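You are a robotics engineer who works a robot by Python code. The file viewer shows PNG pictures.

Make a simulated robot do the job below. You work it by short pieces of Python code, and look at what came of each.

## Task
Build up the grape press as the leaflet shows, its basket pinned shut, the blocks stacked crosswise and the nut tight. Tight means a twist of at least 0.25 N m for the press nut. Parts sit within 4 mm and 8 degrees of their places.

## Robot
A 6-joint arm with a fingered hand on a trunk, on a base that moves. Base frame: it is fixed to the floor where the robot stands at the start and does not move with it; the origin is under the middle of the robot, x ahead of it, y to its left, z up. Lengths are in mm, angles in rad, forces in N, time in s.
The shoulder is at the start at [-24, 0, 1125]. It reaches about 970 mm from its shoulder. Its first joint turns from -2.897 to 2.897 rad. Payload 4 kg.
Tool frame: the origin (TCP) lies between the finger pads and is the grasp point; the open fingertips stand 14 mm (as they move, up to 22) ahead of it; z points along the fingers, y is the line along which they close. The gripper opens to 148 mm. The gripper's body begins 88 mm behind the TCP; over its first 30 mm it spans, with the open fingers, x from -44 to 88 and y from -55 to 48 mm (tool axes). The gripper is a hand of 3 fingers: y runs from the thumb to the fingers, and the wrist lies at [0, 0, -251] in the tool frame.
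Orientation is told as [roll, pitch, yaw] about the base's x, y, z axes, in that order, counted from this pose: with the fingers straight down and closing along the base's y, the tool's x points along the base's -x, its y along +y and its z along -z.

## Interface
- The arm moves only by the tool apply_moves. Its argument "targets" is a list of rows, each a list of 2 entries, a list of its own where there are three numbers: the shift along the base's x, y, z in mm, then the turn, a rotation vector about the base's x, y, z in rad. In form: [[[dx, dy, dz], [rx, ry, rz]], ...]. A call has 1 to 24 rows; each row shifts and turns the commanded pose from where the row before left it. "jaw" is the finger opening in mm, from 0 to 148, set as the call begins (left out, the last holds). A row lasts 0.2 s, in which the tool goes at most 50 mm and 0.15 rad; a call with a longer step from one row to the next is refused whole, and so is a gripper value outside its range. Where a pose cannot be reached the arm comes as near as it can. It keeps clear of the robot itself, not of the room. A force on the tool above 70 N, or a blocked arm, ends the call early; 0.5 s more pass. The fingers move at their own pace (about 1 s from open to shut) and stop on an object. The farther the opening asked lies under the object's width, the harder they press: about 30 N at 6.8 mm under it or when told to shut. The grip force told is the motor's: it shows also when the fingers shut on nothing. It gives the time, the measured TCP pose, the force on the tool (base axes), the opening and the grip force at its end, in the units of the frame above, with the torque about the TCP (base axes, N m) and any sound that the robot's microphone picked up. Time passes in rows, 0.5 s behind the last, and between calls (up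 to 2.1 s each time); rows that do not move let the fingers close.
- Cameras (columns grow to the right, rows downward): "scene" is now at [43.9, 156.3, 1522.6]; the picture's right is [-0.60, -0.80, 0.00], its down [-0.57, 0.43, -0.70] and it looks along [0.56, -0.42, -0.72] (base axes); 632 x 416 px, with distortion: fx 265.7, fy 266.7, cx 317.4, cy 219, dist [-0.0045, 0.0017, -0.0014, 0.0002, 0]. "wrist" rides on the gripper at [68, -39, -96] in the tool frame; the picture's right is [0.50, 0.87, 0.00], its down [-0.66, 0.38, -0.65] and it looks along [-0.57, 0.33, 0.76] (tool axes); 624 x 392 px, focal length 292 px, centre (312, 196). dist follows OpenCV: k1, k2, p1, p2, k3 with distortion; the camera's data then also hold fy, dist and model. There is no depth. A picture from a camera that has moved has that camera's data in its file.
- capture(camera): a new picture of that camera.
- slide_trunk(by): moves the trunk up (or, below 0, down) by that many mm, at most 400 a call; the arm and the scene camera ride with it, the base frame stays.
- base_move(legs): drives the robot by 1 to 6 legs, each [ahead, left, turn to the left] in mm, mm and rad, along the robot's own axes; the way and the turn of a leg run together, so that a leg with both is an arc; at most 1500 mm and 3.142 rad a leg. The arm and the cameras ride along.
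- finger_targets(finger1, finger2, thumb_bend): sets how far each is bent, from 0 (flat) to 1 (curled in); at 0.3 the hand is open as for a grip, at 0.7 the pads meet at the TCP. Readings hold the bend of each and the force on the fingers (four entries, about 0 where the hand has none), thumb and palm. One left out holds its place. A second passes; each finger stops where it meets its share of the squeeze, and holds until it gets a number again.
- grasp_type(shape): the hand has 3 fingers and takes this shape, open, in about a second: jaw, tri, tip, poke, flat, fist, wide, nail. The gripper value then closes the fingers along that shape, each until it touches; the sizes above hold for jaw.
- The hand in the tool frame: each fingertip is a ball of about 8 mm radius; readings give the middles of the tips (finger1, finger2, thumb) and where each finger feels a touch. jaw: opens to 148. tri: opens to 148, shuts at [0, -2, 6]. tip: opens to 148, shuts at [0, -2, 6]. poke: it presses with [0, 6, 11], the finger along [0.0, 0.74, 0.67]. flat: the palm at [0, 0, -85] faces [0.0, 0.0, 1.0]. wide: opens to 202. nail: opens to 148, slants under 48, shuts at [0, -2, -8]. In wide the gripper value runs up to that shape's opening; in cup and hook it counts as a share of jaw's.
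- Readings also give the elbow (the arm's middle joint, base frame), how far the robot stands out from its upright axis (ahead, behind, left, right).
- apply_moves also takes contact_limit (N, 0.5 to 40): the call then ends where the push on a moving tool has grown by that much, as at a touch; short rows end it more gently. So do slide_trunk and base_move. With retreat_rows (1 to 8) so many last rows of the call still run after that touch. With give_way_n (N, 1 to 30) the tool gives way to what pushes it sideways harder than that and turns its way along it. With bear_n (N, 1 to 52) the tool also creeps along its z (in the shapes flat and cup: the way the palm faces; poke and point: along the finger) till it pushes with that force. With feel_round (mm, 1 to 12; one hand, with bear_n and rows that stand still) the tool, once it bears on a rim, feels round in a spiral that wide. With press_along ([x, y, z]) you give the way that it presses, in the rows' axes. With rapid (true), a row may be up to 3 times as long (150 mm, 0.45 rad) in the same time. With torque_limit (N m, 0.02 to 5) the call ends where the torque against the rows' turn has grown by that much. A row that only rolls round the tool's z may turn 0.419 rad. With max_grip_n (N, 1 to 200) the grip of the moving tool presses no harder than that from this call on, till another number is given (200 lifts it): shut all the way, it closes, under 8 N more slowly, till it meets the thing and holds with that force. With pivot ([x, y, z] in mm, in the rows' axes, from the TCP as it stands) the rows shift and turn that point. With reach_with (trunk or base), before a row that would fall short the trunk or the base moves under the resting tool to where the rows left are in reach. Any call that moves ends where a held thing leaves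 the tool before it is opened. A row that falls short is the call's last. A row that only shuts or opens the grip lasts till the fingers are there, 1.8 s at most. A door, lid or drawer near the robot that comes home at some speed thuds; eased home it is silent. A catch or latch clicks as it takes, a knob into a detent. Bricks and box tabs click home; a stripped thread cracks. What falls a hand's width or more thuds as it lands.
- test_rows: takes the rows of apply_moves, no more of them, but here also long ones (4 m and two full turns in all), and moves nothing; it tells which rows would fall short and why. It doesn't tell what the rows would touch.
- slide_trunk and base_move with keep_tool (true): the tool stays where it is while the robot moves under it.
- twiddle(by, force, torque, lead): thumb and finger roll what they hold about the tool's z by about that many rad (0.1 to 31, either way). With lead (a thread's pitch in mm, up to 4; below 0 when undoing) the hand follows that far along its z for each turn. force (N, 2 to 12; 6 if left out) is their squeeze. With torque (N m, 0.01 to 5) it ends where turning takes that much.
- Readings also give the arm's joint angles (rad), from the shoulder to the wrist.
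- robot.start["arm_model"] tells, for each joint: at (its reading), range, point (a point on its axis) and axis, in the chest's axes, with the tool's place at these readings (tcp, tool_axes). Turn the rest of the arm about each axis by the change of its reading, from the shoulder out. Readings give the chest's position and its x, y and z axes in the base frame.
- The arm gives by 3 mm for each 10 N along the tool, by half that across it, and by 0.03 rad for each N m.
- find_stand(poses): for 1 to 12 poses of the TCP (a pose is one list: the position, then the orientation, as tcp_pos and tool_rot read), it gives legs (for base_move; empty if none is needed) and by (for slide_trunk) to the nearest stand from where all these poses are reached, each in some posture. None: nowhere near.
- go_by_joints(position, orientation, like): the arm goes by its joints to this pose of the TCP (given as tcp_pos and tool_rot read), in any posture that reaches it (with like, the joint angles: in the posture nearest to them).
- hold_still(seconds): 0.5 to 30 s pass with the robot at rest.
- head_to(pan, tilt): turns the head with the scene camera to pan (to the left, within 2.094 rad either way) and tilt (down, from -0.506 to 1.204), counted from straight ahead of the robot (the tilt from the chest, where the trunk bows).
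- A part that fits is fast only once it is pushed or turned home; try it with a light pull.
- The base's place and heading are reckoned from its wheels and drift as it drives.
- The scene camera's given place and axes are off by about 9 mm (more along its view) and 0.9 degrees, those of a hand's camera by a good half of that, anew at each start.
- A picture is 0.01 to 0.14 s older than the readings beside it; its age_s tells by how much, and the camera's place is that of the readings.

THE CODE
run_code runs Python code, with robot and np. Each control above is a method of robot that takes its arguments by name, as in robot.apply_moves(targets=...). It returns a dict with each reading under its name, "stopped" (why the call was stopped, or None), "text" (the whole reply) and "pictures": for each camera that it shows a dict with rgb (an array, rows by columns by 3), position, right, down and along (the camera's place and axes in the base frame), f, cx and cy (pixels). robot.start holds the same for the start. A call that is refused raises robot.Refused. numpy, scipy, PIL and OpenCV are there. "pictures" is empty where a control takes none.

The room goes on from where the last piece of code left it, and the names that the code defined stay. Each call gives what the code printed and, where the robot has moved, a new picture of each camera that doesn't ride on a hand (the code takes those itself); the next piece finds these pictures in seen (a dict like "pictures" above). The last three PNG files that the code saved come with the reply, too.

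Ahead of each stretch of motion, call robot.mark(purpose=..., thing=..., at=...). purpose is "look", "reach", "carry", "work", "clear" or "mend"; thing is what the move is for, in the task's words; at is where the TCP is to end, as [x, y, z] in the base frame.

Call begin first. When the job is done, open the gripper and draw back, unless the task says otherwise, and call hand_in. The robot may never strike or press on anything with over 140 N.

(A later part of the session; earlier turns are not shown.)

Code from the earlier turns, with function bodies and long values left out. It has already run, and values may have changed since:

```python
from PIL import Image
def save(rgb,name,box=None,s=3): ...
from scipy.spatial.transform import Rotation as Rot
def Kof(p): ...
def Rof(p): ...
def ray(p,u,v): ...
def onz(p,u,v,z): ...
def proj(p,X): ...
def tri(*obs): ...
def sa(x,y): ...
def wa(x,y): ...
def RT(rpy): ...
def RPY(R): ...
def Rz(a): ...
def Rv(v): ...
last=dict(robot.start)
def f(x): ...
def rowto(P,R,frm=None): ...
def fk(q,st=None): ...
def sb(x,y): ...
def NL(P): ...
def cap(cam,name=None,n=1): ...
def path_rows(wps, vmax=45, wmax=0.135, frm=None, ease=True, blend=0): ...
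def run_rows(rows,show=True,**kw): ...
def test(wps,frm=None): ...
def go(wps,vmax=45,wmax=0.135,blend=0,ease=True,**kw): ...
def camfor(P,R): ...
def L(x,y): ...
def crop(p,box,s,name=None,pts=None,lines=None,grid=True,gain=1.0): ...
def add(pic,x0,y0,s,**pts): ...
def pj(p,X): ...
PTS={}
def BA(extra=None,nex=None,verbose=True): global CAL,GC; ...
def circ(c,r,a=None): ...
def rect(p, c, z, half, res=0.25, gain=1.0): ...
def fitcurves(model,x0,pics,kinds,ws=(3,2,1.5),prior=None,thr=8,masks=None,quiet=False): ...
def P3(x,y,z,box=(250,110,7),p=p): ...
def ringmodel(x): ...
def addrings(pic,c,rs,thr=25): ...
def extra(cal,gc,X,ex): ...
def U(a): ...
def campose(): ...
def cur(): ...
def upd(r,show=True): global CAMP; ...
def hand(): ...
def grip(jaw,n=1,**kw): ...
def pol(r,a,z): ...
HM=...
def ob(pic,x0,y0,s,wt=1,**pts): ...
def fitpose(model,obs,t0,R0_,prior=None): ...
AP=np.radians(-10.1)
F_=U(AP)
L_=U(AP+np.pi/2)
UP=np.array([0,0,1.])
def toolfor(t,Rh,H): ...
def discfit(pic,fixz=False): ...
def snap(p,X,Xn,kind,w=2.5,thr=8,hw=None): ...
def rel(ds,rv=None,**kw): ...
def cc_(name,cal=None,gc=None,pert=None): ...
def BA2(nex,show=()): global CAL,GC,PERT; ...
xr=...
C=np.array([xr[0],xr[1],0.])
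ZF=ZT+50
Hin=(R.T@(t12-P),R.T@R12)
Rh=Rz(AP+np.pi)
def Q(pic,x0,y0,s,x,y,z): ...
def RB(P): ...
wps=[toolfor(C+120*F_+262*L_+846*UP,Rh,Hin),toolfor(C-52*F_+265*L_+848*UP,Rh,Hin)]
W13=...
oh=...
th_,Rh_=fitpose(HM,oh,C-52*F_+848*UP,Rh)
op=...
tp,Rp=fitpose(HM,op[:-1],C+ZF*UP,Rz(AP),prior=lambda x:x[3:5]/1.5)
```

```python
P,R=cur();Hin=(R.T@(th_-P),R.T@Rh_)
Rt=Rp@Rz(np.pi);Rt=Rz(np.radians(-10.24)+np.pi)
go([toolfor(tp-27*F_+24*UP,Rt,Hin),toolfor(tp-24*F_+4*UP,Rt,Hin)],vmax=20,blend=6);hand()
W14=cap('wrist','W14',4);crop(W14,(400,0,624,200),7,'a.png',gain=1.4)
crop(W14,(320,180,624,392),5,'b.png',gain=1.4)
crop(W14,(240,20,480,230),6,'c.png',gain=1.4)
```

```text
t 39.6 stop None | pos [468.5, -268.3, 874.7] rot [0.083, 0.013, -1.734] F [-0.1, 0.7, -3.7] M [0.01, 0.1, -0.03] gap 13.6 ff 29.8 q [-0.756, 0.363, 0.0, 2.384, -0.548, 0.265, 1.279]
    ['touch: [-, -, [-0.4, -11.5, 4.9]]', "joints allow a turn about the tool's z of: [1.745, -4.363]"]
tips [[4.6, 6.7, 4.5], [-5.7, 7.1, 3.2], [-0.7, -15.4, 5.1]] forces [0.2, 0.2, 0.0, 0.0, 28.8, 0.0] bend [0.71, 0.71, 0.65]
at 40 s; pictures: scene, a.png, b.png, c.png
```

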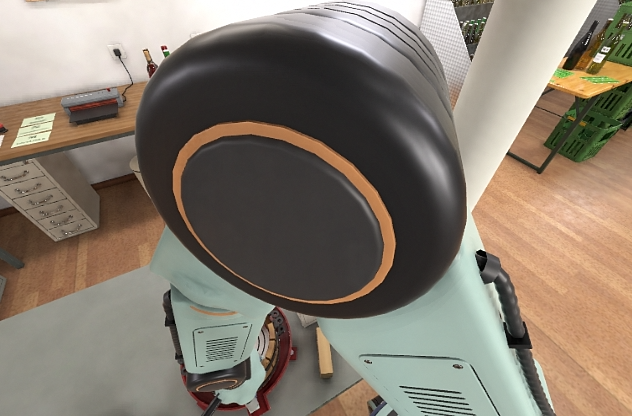

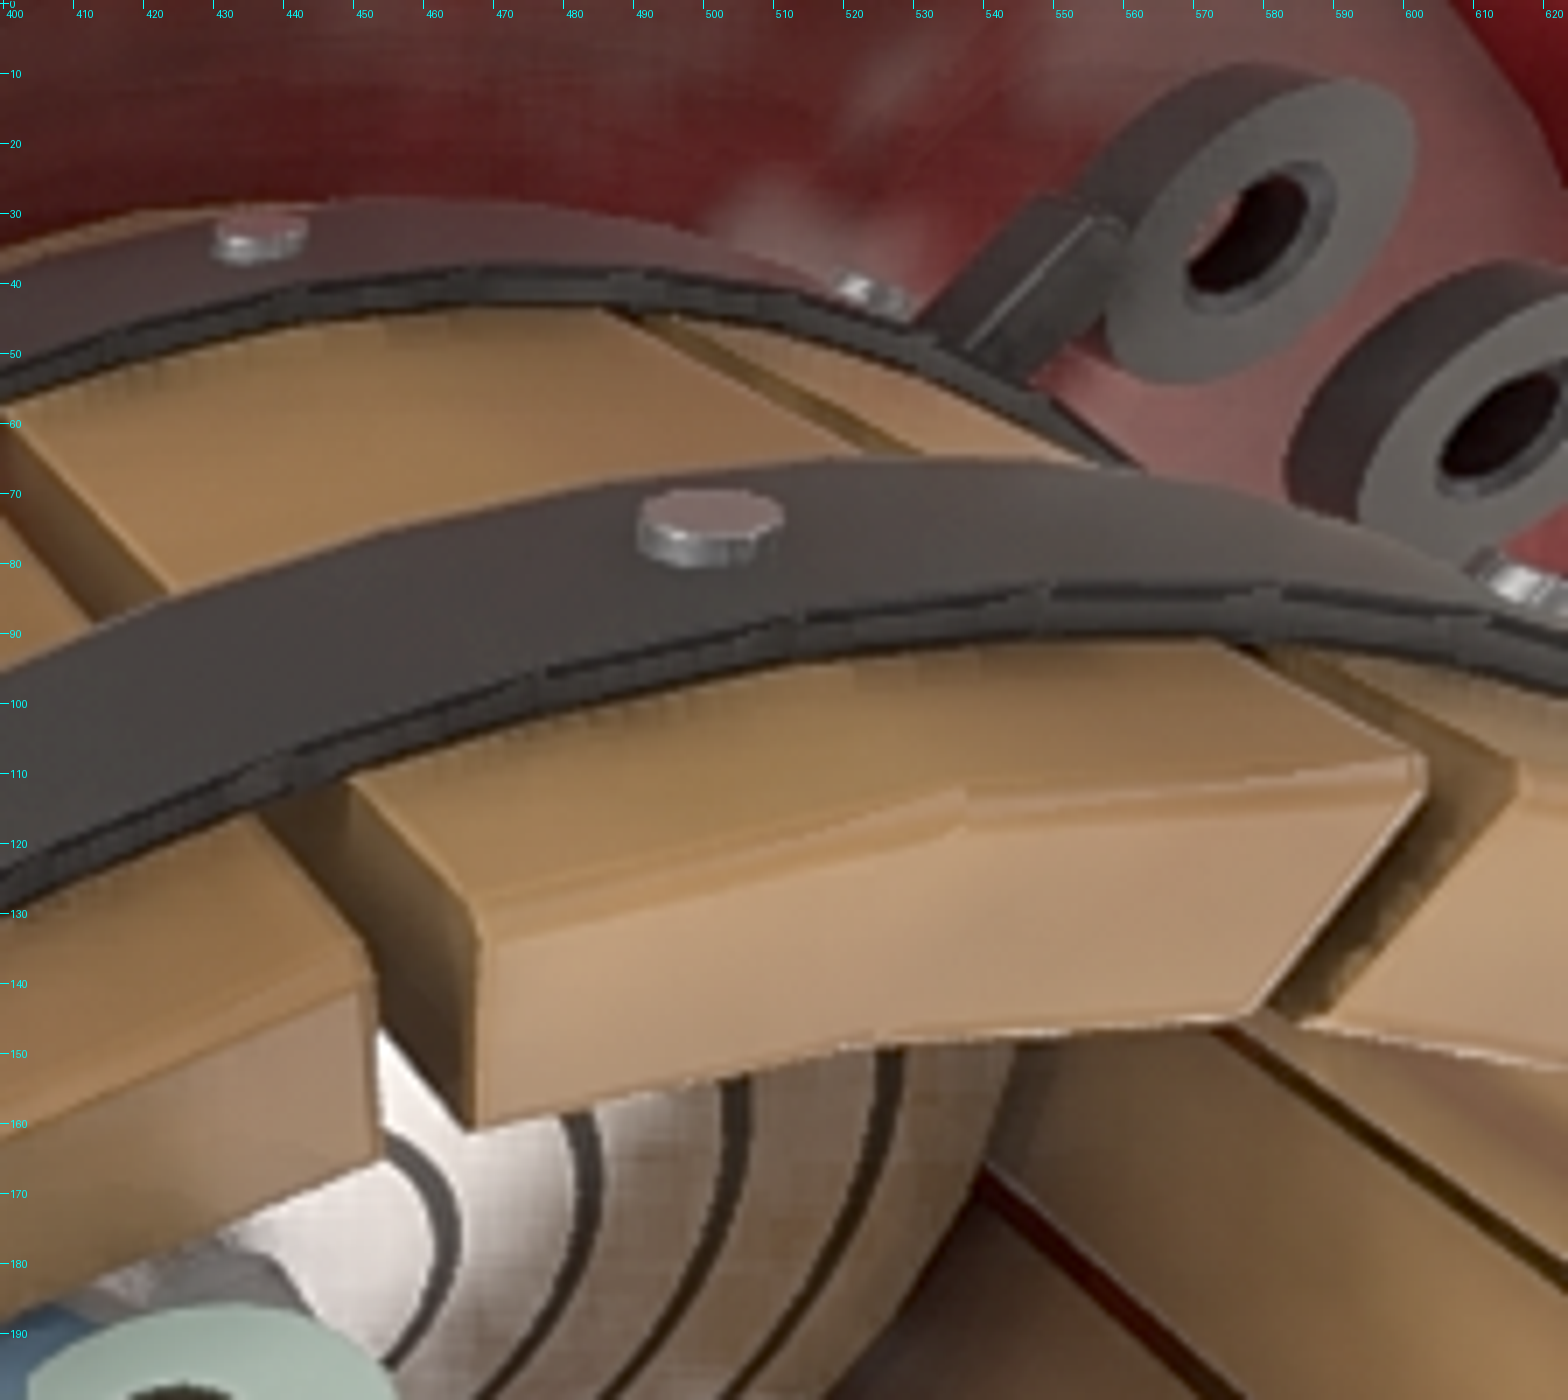

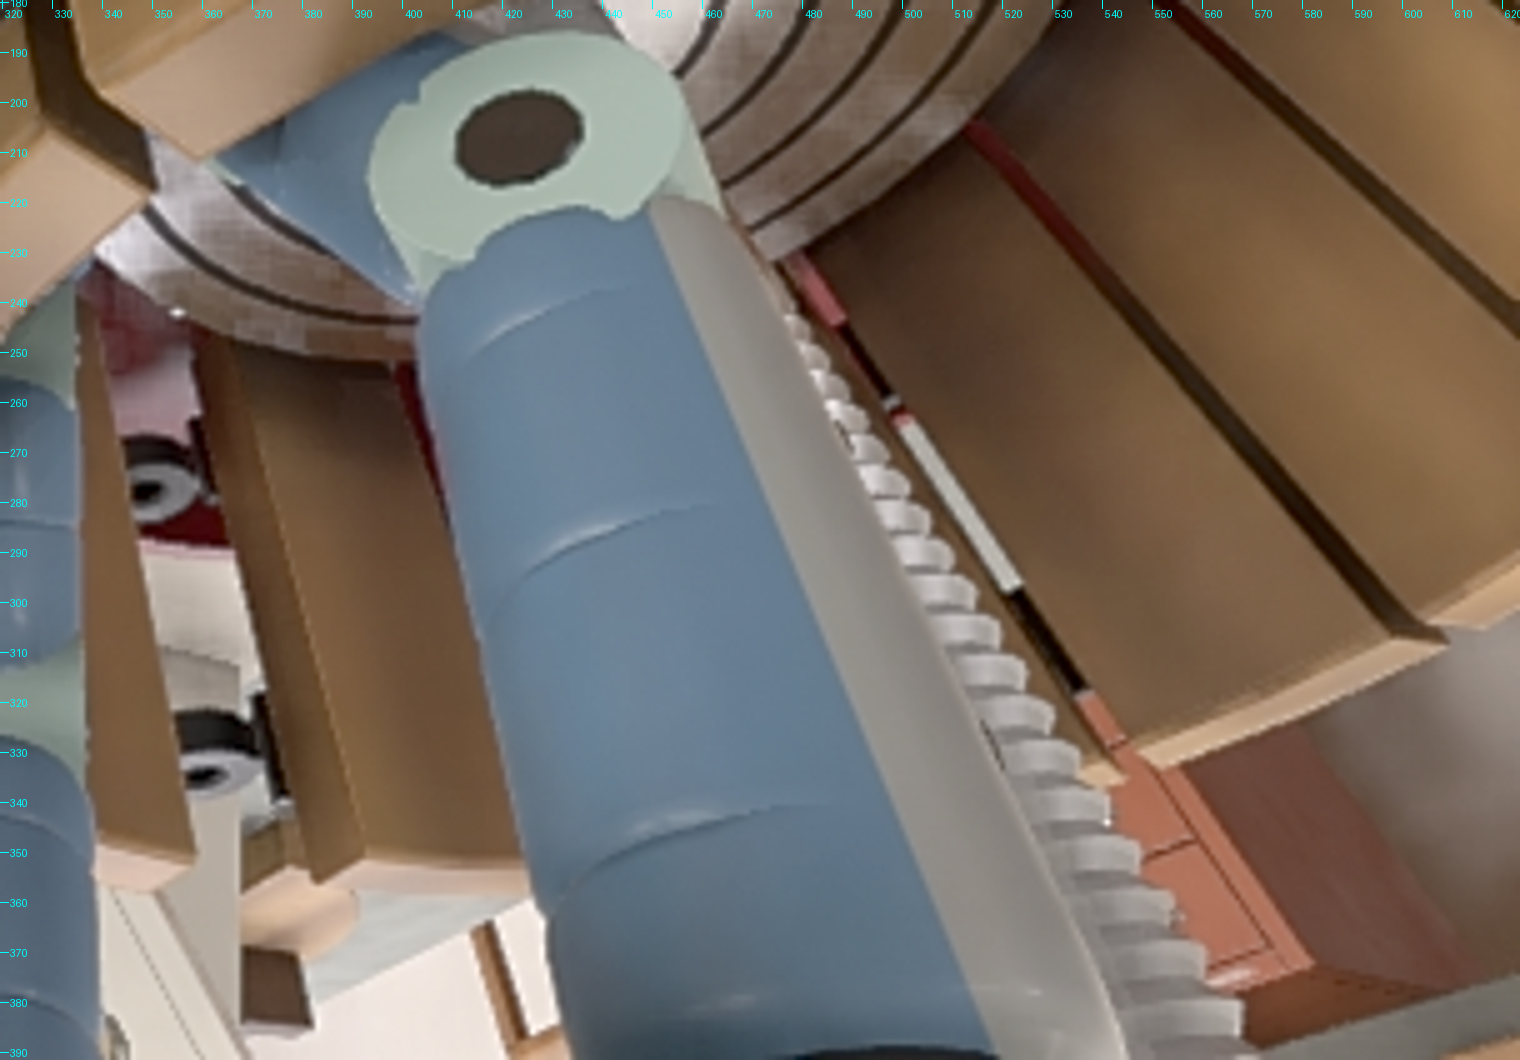

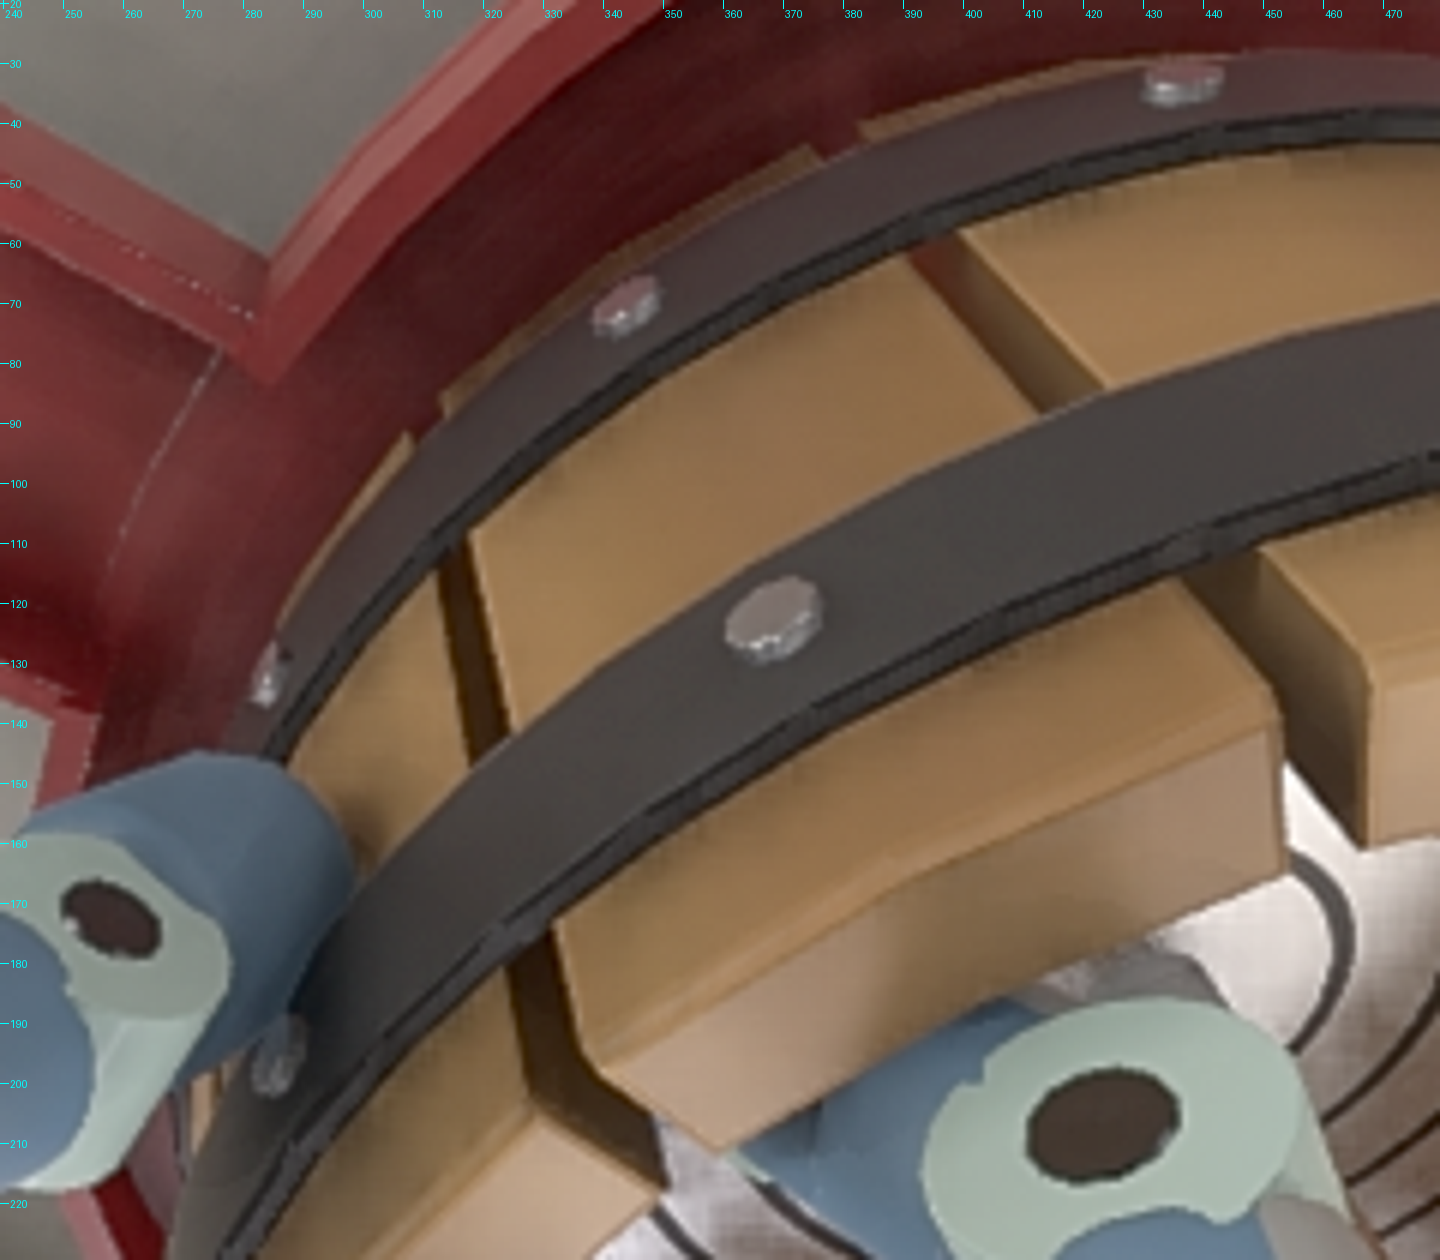

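```python
oh=ob('W14',400,0,7,rl=(1261,236),l7=(873,291),l6=(260,236),u6=(711,524),i1=(1277,1018),i2=(427,1149))+ob('W14',240,20,6,u5=(772,617),u4=(277,1057),l5=(626,305),l4=(267,677),i3=(691,1178))+ob('W14',320,180,5,lei=(196,859),leb=(95,298))
th_,Rh_=fitpose(HM,oh,C-24*F_+812*UP,Rh)
op=ob('W14',400,0,7,ll=(1516,428))+ob('W14',320,180,5,rl=(148,490),ru=(205,774),rei=(365,855),reo=(321,886),g4=(1465,636),g3=(1146,777))
tp,Rp=fitpose(HM,op,C+ZF*UP,Rz(AP),prior=lambda x:x[3:5]/1.5)
print('rel',Rp.T@(th_-tp),np.degrees(Rot.from_matrix(Rz(np.pi)@Rp.T@Rh_).as_euler('xyz')).round(2).tolist())
p=cc_('W14');e1=Rh_@HM['rl']+th_;e2=Rp@HM['ll']+tp
crop(p,(530,0,624,90),12,'a.png',gain=1.5,lines=[pj(p,circ(e-[0,0,dz],r)) for e in (e1,e2) for dz,r in [(0,10),(7,10),(0,4.6)]])
```

```text
pose [ 548.6 -281.9  812.5] rpy deg [0.13, -0.26, 169.43] res [('rl', 0.7), ('l7', 0.8), ('l6', 0.2), ('u6', 0.6), ('i1', 0.5), ('i2', 0.5), ('u5', 1.3), ('u4', 0.4), ('l5', 0.4), ('l4', 0.8), ('i3', 0.5), ('lei', 0.7), ('leb', 1.3)]
pose [ 573.7 -284.8  808.8] rpy deg [-0.01, 0.02, -10.44] res [('ll', 0.6), ('rl', 0.4), ('ru', 0.8), ('rei', 0.5), ('reo', 1.1), ('g4', 1.4), ('g3', 1.0)]
rel [-25.2  -1.6   3.7] [0.12, -0.24, -0.13]
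at 40 s; pictures: a.png
```

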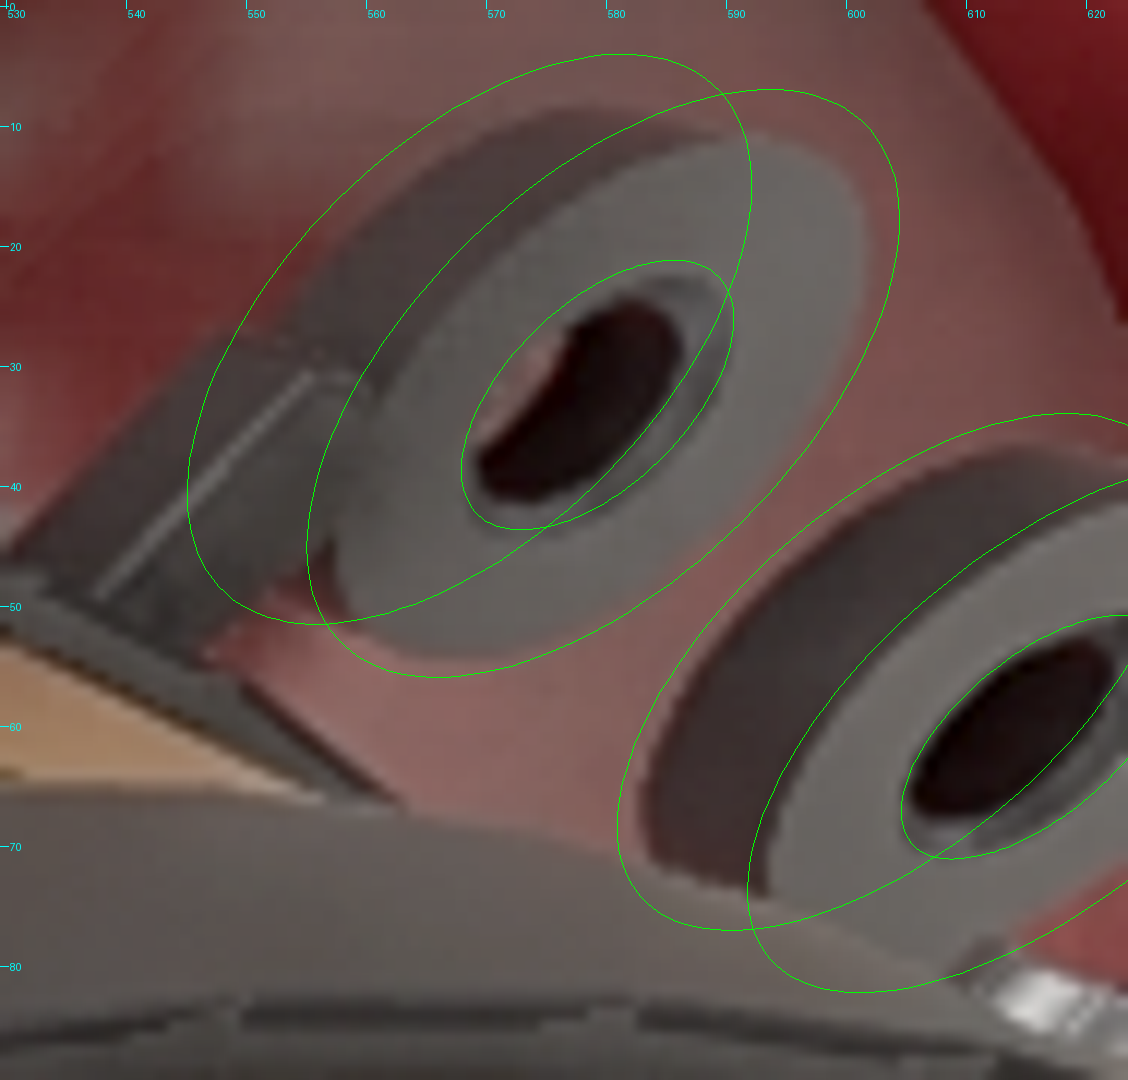

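```python
rel([1.5*L_-2.2*UP,-1.2*UP,-1.0*UP],contact_limit=2.5)
robot.mark(purpose='work',thing='second basket half',at=(cur()[0]+25*F_).tolist())
rel([4*F_,4*F_,4*F_,4*F_,3*F_],contact_limit=4);hand()
W15=cap('wrist','W15',4);crop(W15,(400,0,624,200),7,'a.png',gain=1.4)
crop(W15,(320,180,624,392),5,'b.png',gain=1.4)
crop(W15,(240,20,480,230),6,'c.png',gain=1.4)
```

```text
t 40.9 stop stopped in row 3: the force on the tool changed by as much as was asked; the commanded pose now lies on the row's line, as far along as the tool got | pos [468.2, -265.9, 871.3] rot [0.085, 0.013, -1.734] F [-0.8, 0.6, -2.6] M [0.0, 0.06, -0.01] gap 13.6 ff 30.3 q [-0.759, 0.379, 0.0, 2.379, -0.572, 0.257, 1.307]
    ['touch: [-, -, [0.7, -11.1, 5.1]]', "joints allow a turn about the tool's z of: [1.745, -4.363]", "stopped in row 3: the force on the tool changed by as much as was asked; the commanded pose now lies on the row's line, as far along as the tool got"]
t 42.3 stop None | pos [487.5, -267.6, 871.0] rot [0.083, 0.013, -1.734] F [0.4, 0.1, -3.6] M [0.03, 0.09, 0.0] gap 13.6 ff 29.9 q [-0.723, 0.393, 0.0, 2.335, -0.504, 0.274, 1.201]
    ['touch: [-, -, [0.3, -11.0, 5.2]]', "joints allow a turn about the tool's z of: [1.745, -4.189]"]
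tips [[4.6, 6.7, 4.5], [-5.7, 7.1, 3.2], [-0.7, -15.4, 5.1]] forces [0.1, 0.1, 0.1, 0.0, 28.9, 0.0] bend [0.71, 0.71, 0.65]
at 42 s; pictures: scene, a.png, b.png, c.png
```

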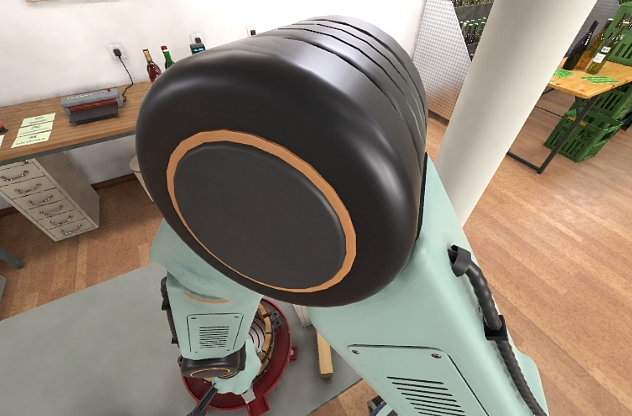

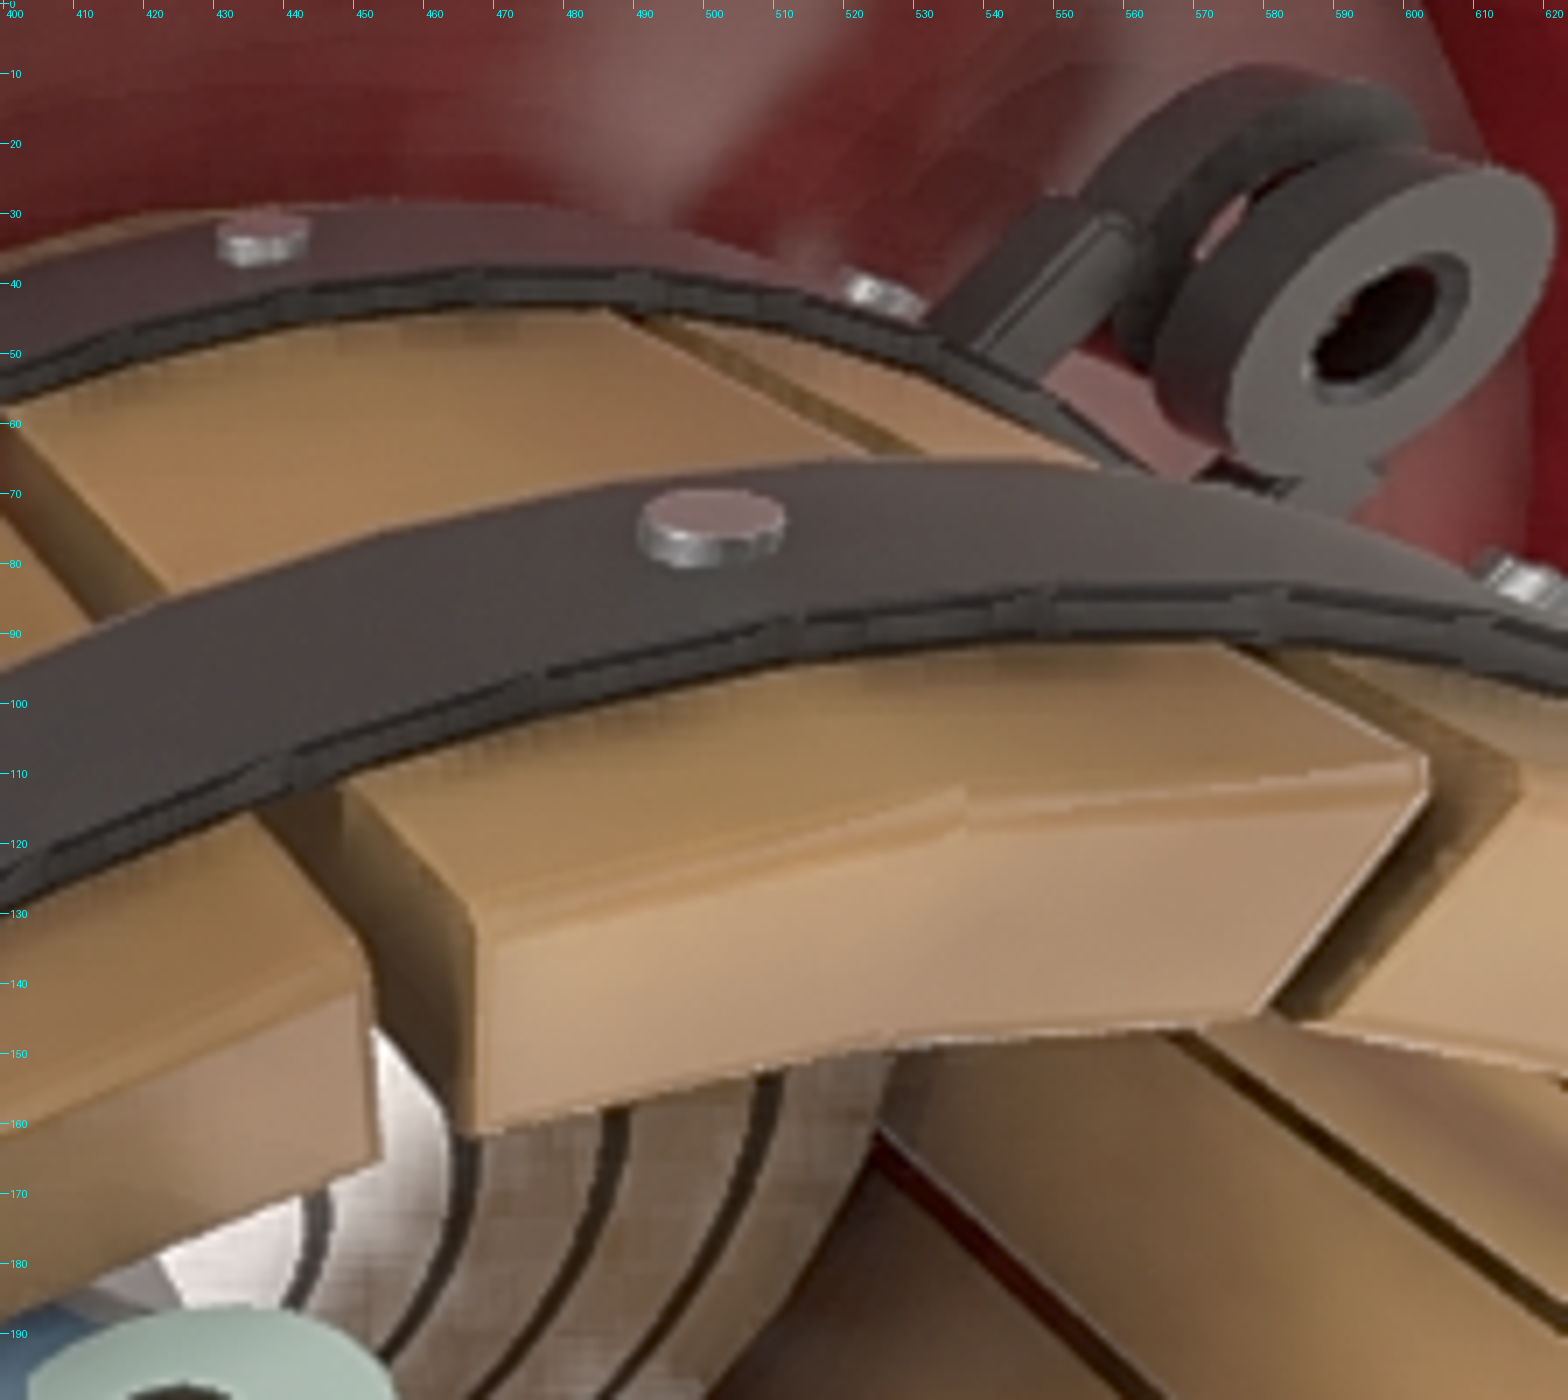

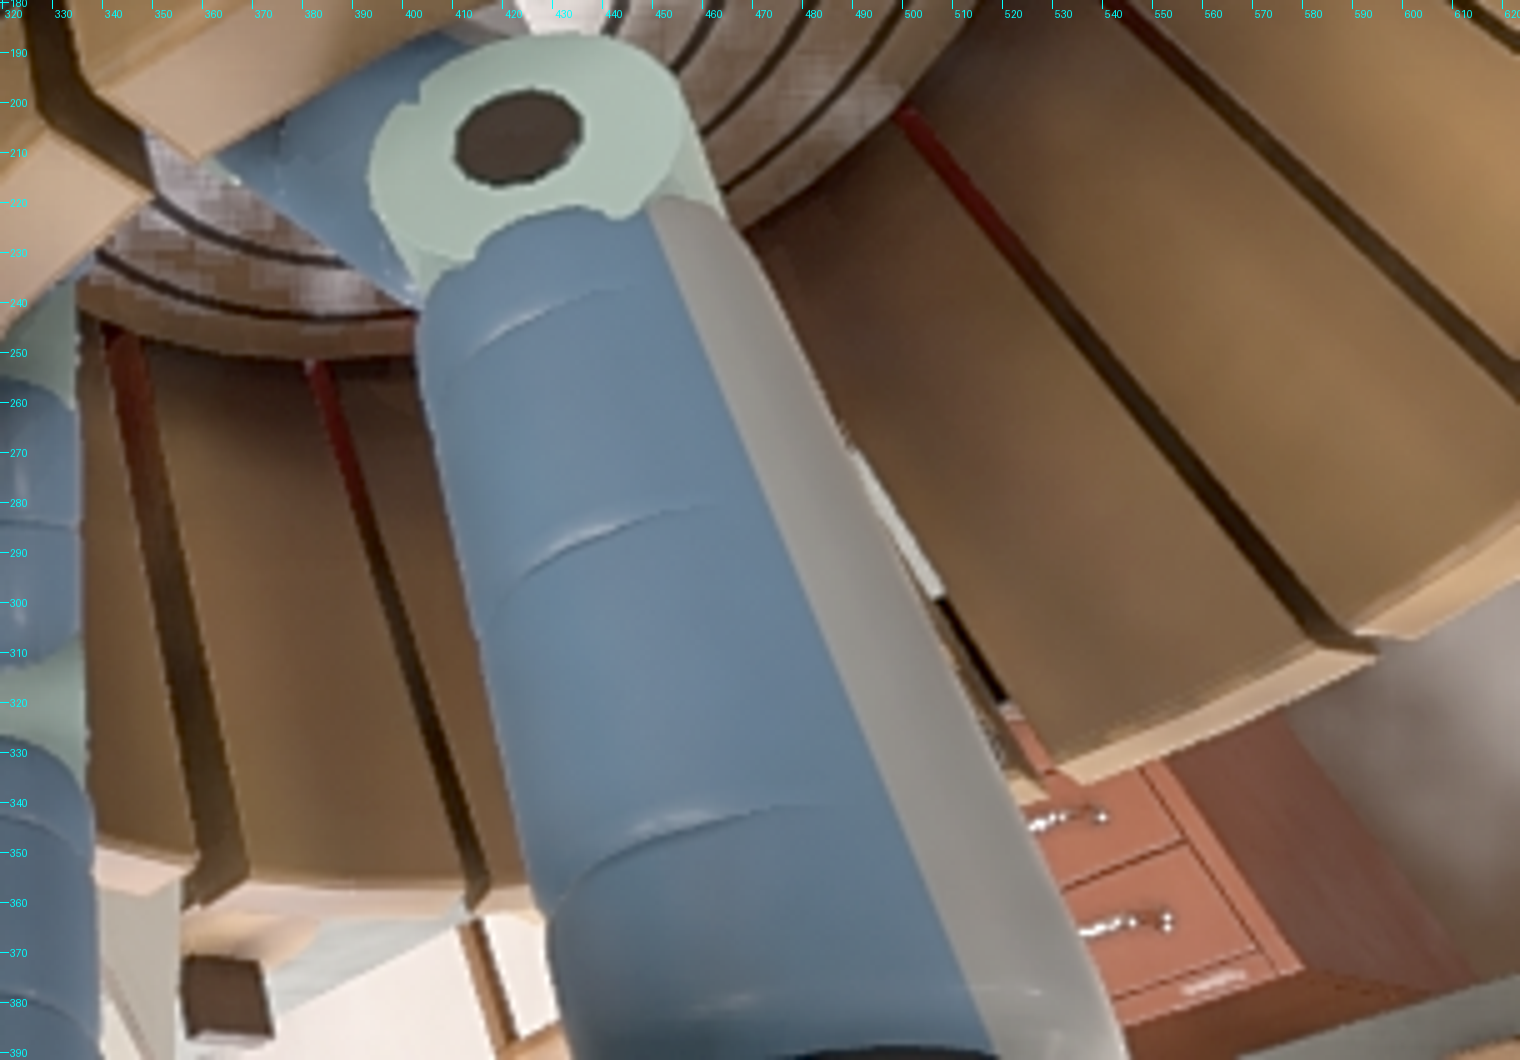

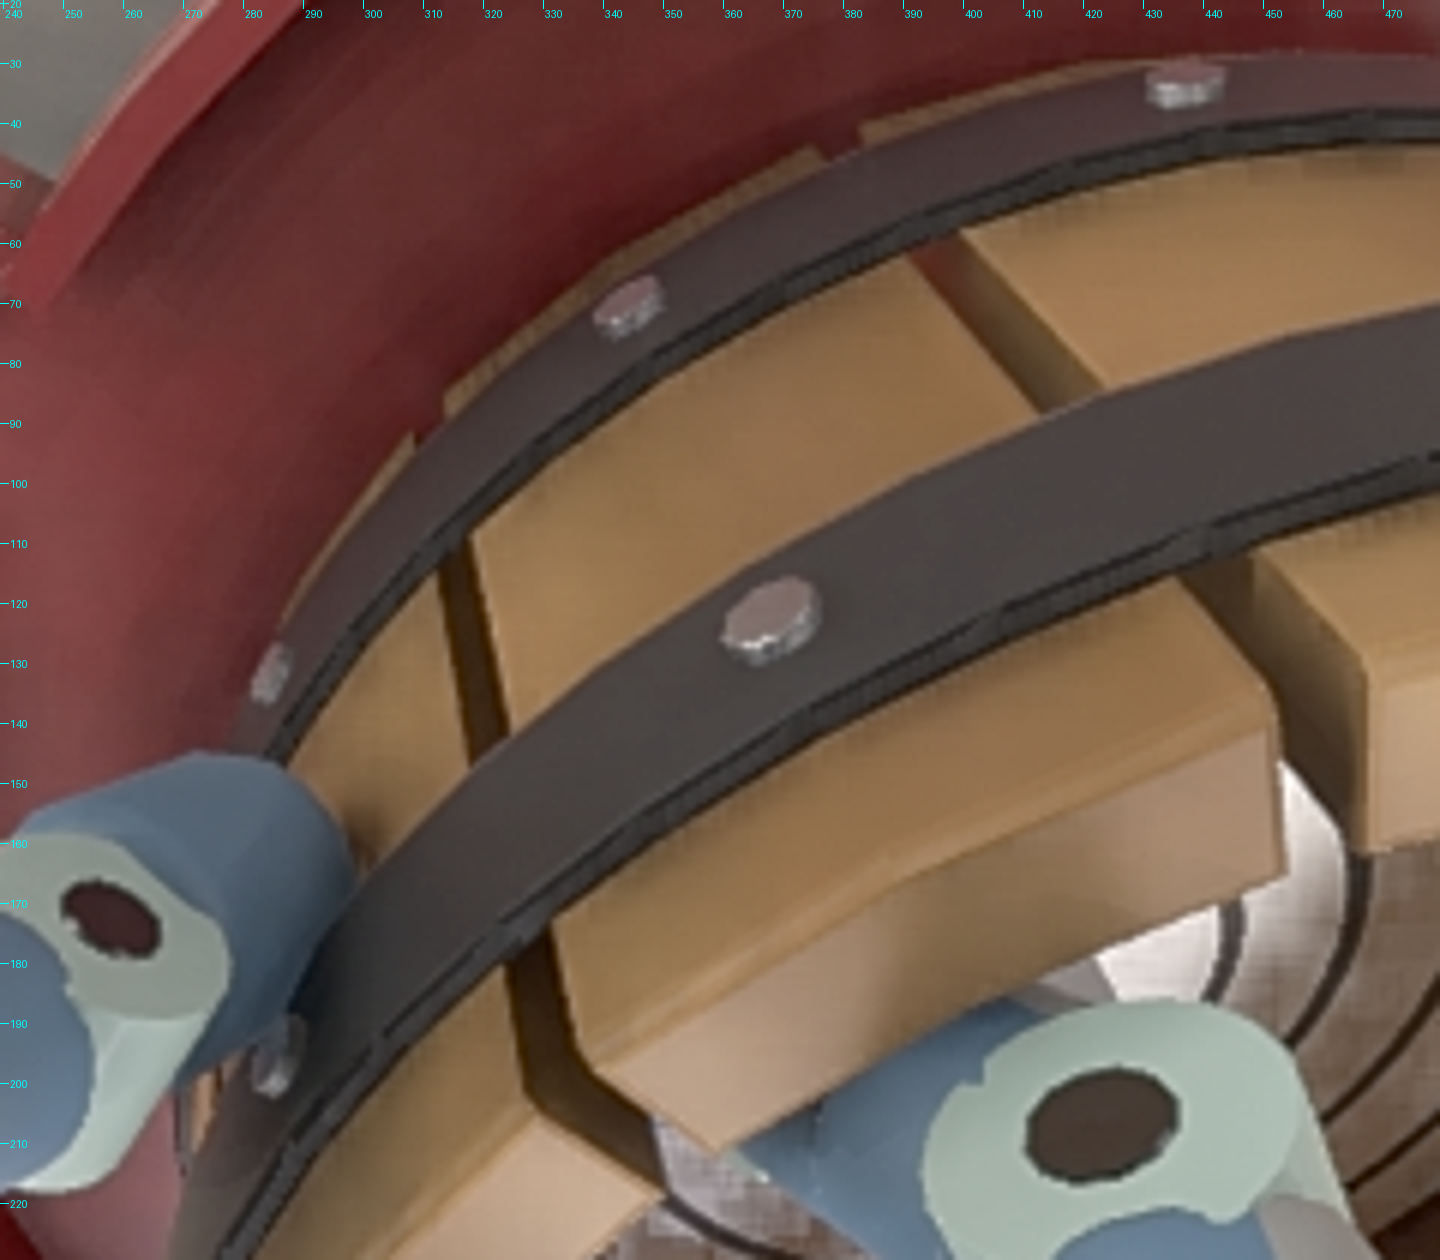

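```python
oh=ob('W15',400,0,7,rl=(1268,237),l7=(881,293),l6=(263,237),u6=(713,524),i1=(1280,1021),i2=(427,1151))+ob('W15',240,20,6,u5=(770,618),u4=(276,1057),l5=(628,306),l4=(271,675),i3=(690,1178))+ob('W15',320,180,5,lei=(198,861),leb=(96,299))
th_,Rh_=fitpose(HM,oh,C-24*F_+812*UP,Rh)
op=ob('W15',400,0,7,ll=(1386,328))+ob('W15',320,180,5,rei=(247,879),reo=(200,908),g4=(1396,649),g3=(1066,791),g1=(467,915))
tp,Rp=fitpose(HM,op,C+ZF*UP,Rz(AP),prior=lambda x:np.r_[x[3:5]/1.5,(x[2]-th_[2]+0.3)/0.3])
print('rel',Rp.T@(th_-tp),np.degrees(Rot.from_matrix(Rz(np.pi)@Rp.T@Rh_).as_euler('xyz')).round(2).tolist())
zb=th_[2]-0.2
print('left eye: placed-held',Rp.T@(Q('W15',400,0,7,1386,328,zb+26.2)-Q('W15',400,0,7,1268,237,zb+18.3)))
print('right end: placed-held',Rp.T@(Q('W15',320,180,5,247,879,zb+89.5)-Q('W15',320,180,5,198,861,zb+89.5)))
d15=fitcurves(lambda x:[circ([x[0],x[1],zb+6.3],xr[3]+xr[4]*j) for j in range(4)],tp[:2],['W15'],['dark']*4,ws=(4,3,2),thr=10,masks=lambda ip,j,o:((o[:,1]>440)&(o[:,1]<520)&(o[:,2]>160)&(o[:,2]<215))|((o[:,1]>340)&(o[:,1]<400)&(o[:,2]>222)))
print('placed - disc',Rp.T@(tp-np.r_[d15,tp[2]]))
```

```text
pose [ 567.2 -281.7  809.2] rpy deg [-0.03, -0.01, 169.55] res [('rl', 0.6), ('l7', 0.8), ('l6', 0.3), ('u6', 0.8), ('i1', 0.6), ('i2', 0.6), ('u5', 1.3), ('u4', 0.5), ('l5', 0.4), ('l4', 0.4), ('i3', 0.6), ('lei', 1.0), ('leb', 1.1)]
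pose [ 572.4 -283.8  809. ] rpy deg [-0.01, 0.01, -10.46] res [('ll', 0.3), ('rei', 1.1), ('reo', 0.6), ('g4', 0.3), ('g3', 0.8), ('g1', 1.9)]
rel [-5.5  1.1  0.2] [-0.03, -0.0, 0.01]
left eye: placed-held [ 5.1 -1.   7.9]
right end: placed-held [10.1 -2.8  0. ]
fit [570.92, -283.6] n 93 med 0.10
placed - disc [1.5 0.1 0. ]
at 42 s; pictures: none, as the robot has not moved
```

```python
rel([3*F_-0.7*L_,2.3*F_-0.3*L_],contact_limit=4);hand()
W16=cap('wrist','W16',4)
a=crop(W16,(500,0,624,100),7,gain=1.4);b=crop(W16,(320,270,444,392),7,gain=1.4);c=crop(W16,(500,270,624,392),7,gain=1.4)
a.save('a.png');Image.fromarray(np.hstack([np.array(b),np.array(c)])).save('b.png')
```

```text
t 43.0 stop None | pos [492.1, -269.2, 869.8] rot [0.083, 0.013, -1.734] F [-2.3, 1.5, -2.0] M [0.03, 0.1, 0.0] gap 13.6 ff 29.8 q [-0.71, 0.396, 0.0, 2.325, -0.485, 0.279, 1.171]
    ['touch: [-, -, [-0.5, -11.1, 4.8]]', "joints allow a turn about the tool's z of: [1.745, -4.189]"]
tips [[3.5, 5.6, 3.6], [-5.8, 6.5, 2.7], [-0.7, -15.4, 5.1]] forces [0.1, 0.0, 0.1, 0.0, 29.6, 0.0] bend [0.71, 0.71, 0.65]
at 43 s; pictures: scene, a.png, b.png
```

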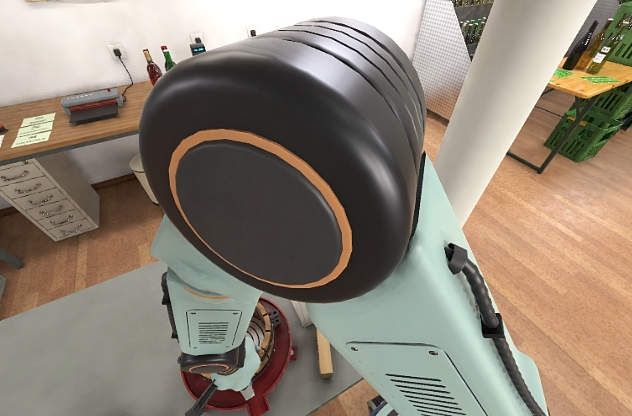

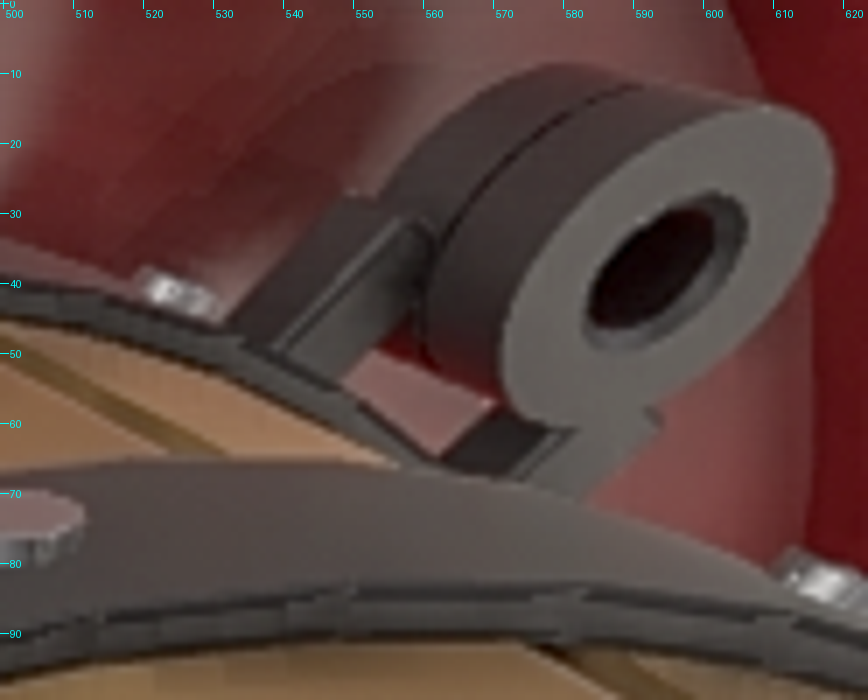

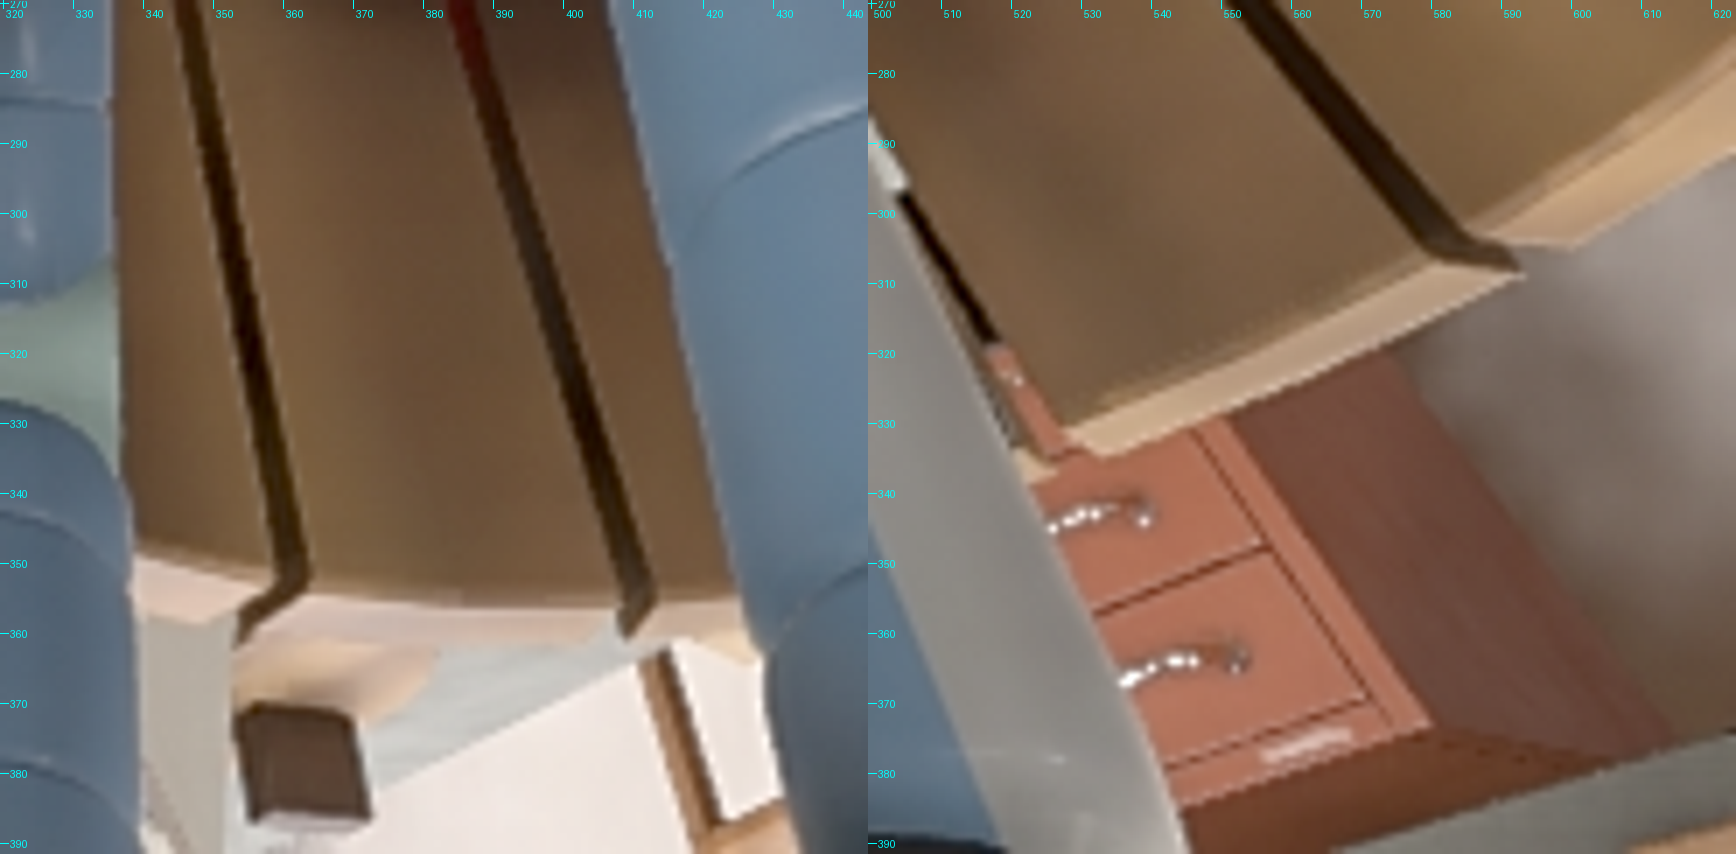

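```python
op=ob('W16',500,0,7,ll=(666,271))+ob('W16',320,270,7,rei=(309,586),reo=(245,640),g1=(622,640))+ob('W16',500-868/7,270,7,g4=(1548,264),g3=(1082,466))
oh2=[('W16',)+o[1:] for o in oh]
th_,Rh_=fitpose(HM,oh2,C+809*UP,Rh)
tp,Rp=fitpose(HM,op,C+ZF*UP,Rz(AP),prior=lambda x:np.r_[x[3:5]/1.5,(x[2]-th_[2])/0.3])
print('rel',Rp.T@(th_-tp),np.degrees(Rot.from_matrix(Rz(np.pi)@Rp.T@Rh_).as_euler('xyz')).round(2).tolist())
zb=th_[2]
print('left eye: placed-held',Rp.T@(Q('W16',500,0,7,666,271,zb+26.2)-Q('W16',400,0,7,1268,237,zb+18.3)))
print('right end: placed-held',Rp.T@(Q('W16',320,270,7,309,586,zb+89.5)-Q('W16',320,270,7,279,574,zb+89.5)))
d16=fitcurves(lambda x:[circ([x[0],x[1],zb+6.3],xr[3]+xr[4]*j) for j in range(4)],tp[:2],['W16'],['dark']*4,ws=(4,3,2),thr=10,masks=lambda ip,j,o:((o[:,1]>440)&(o[:,1]<520)&(o[:,2]>160)&(o[:,2]<215))|((o[:,1]>340)&(o[:,1]<400)&(o[:,2]>222)))
print('placed - disc',Rp.T@(tp-np.r_[d16,tp[2]]))
crop(W16,(150,0,624,392),3,'a.png',gain=1.3)
```

```text
pose [ 572.4 -284.4  809.1] rpy deg [0.06, -0.07, 169.49] res [('rl', 0.6), ('l7', 0.8), ('l6', 0.3), ('u6', 0.8), ('i1', 0.6), ('i2', 0.6), ('u5', 1.3), ('u4', 0.5), ('l5', 0.4), ('l4', 0.4), ('i3', 0.6), ('lei', 1.0), ('leb', 1.1)]
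pose [ 572.9 -284.6  809. ] rpy deg [-0.0, 0.02, -10.38] res [('ll', 0.2), ('rei', 0.5), ('reo', 1.6), ('g1', 1.7), ('g4', 0.4), ('g3', 0.8)]
rel [-0.5  0.1  0. ] [0.06, -0.06, -0.12]
left eye: placed-held [0.2 0.  7.9]
right end: placed-held [ 4.5 -1.4  0. ]
fit [570.93, -284.41] n 75 med 0.11
placed - disc [1.9 0.2 0. ]
at 43 s; pictures: a.png
```

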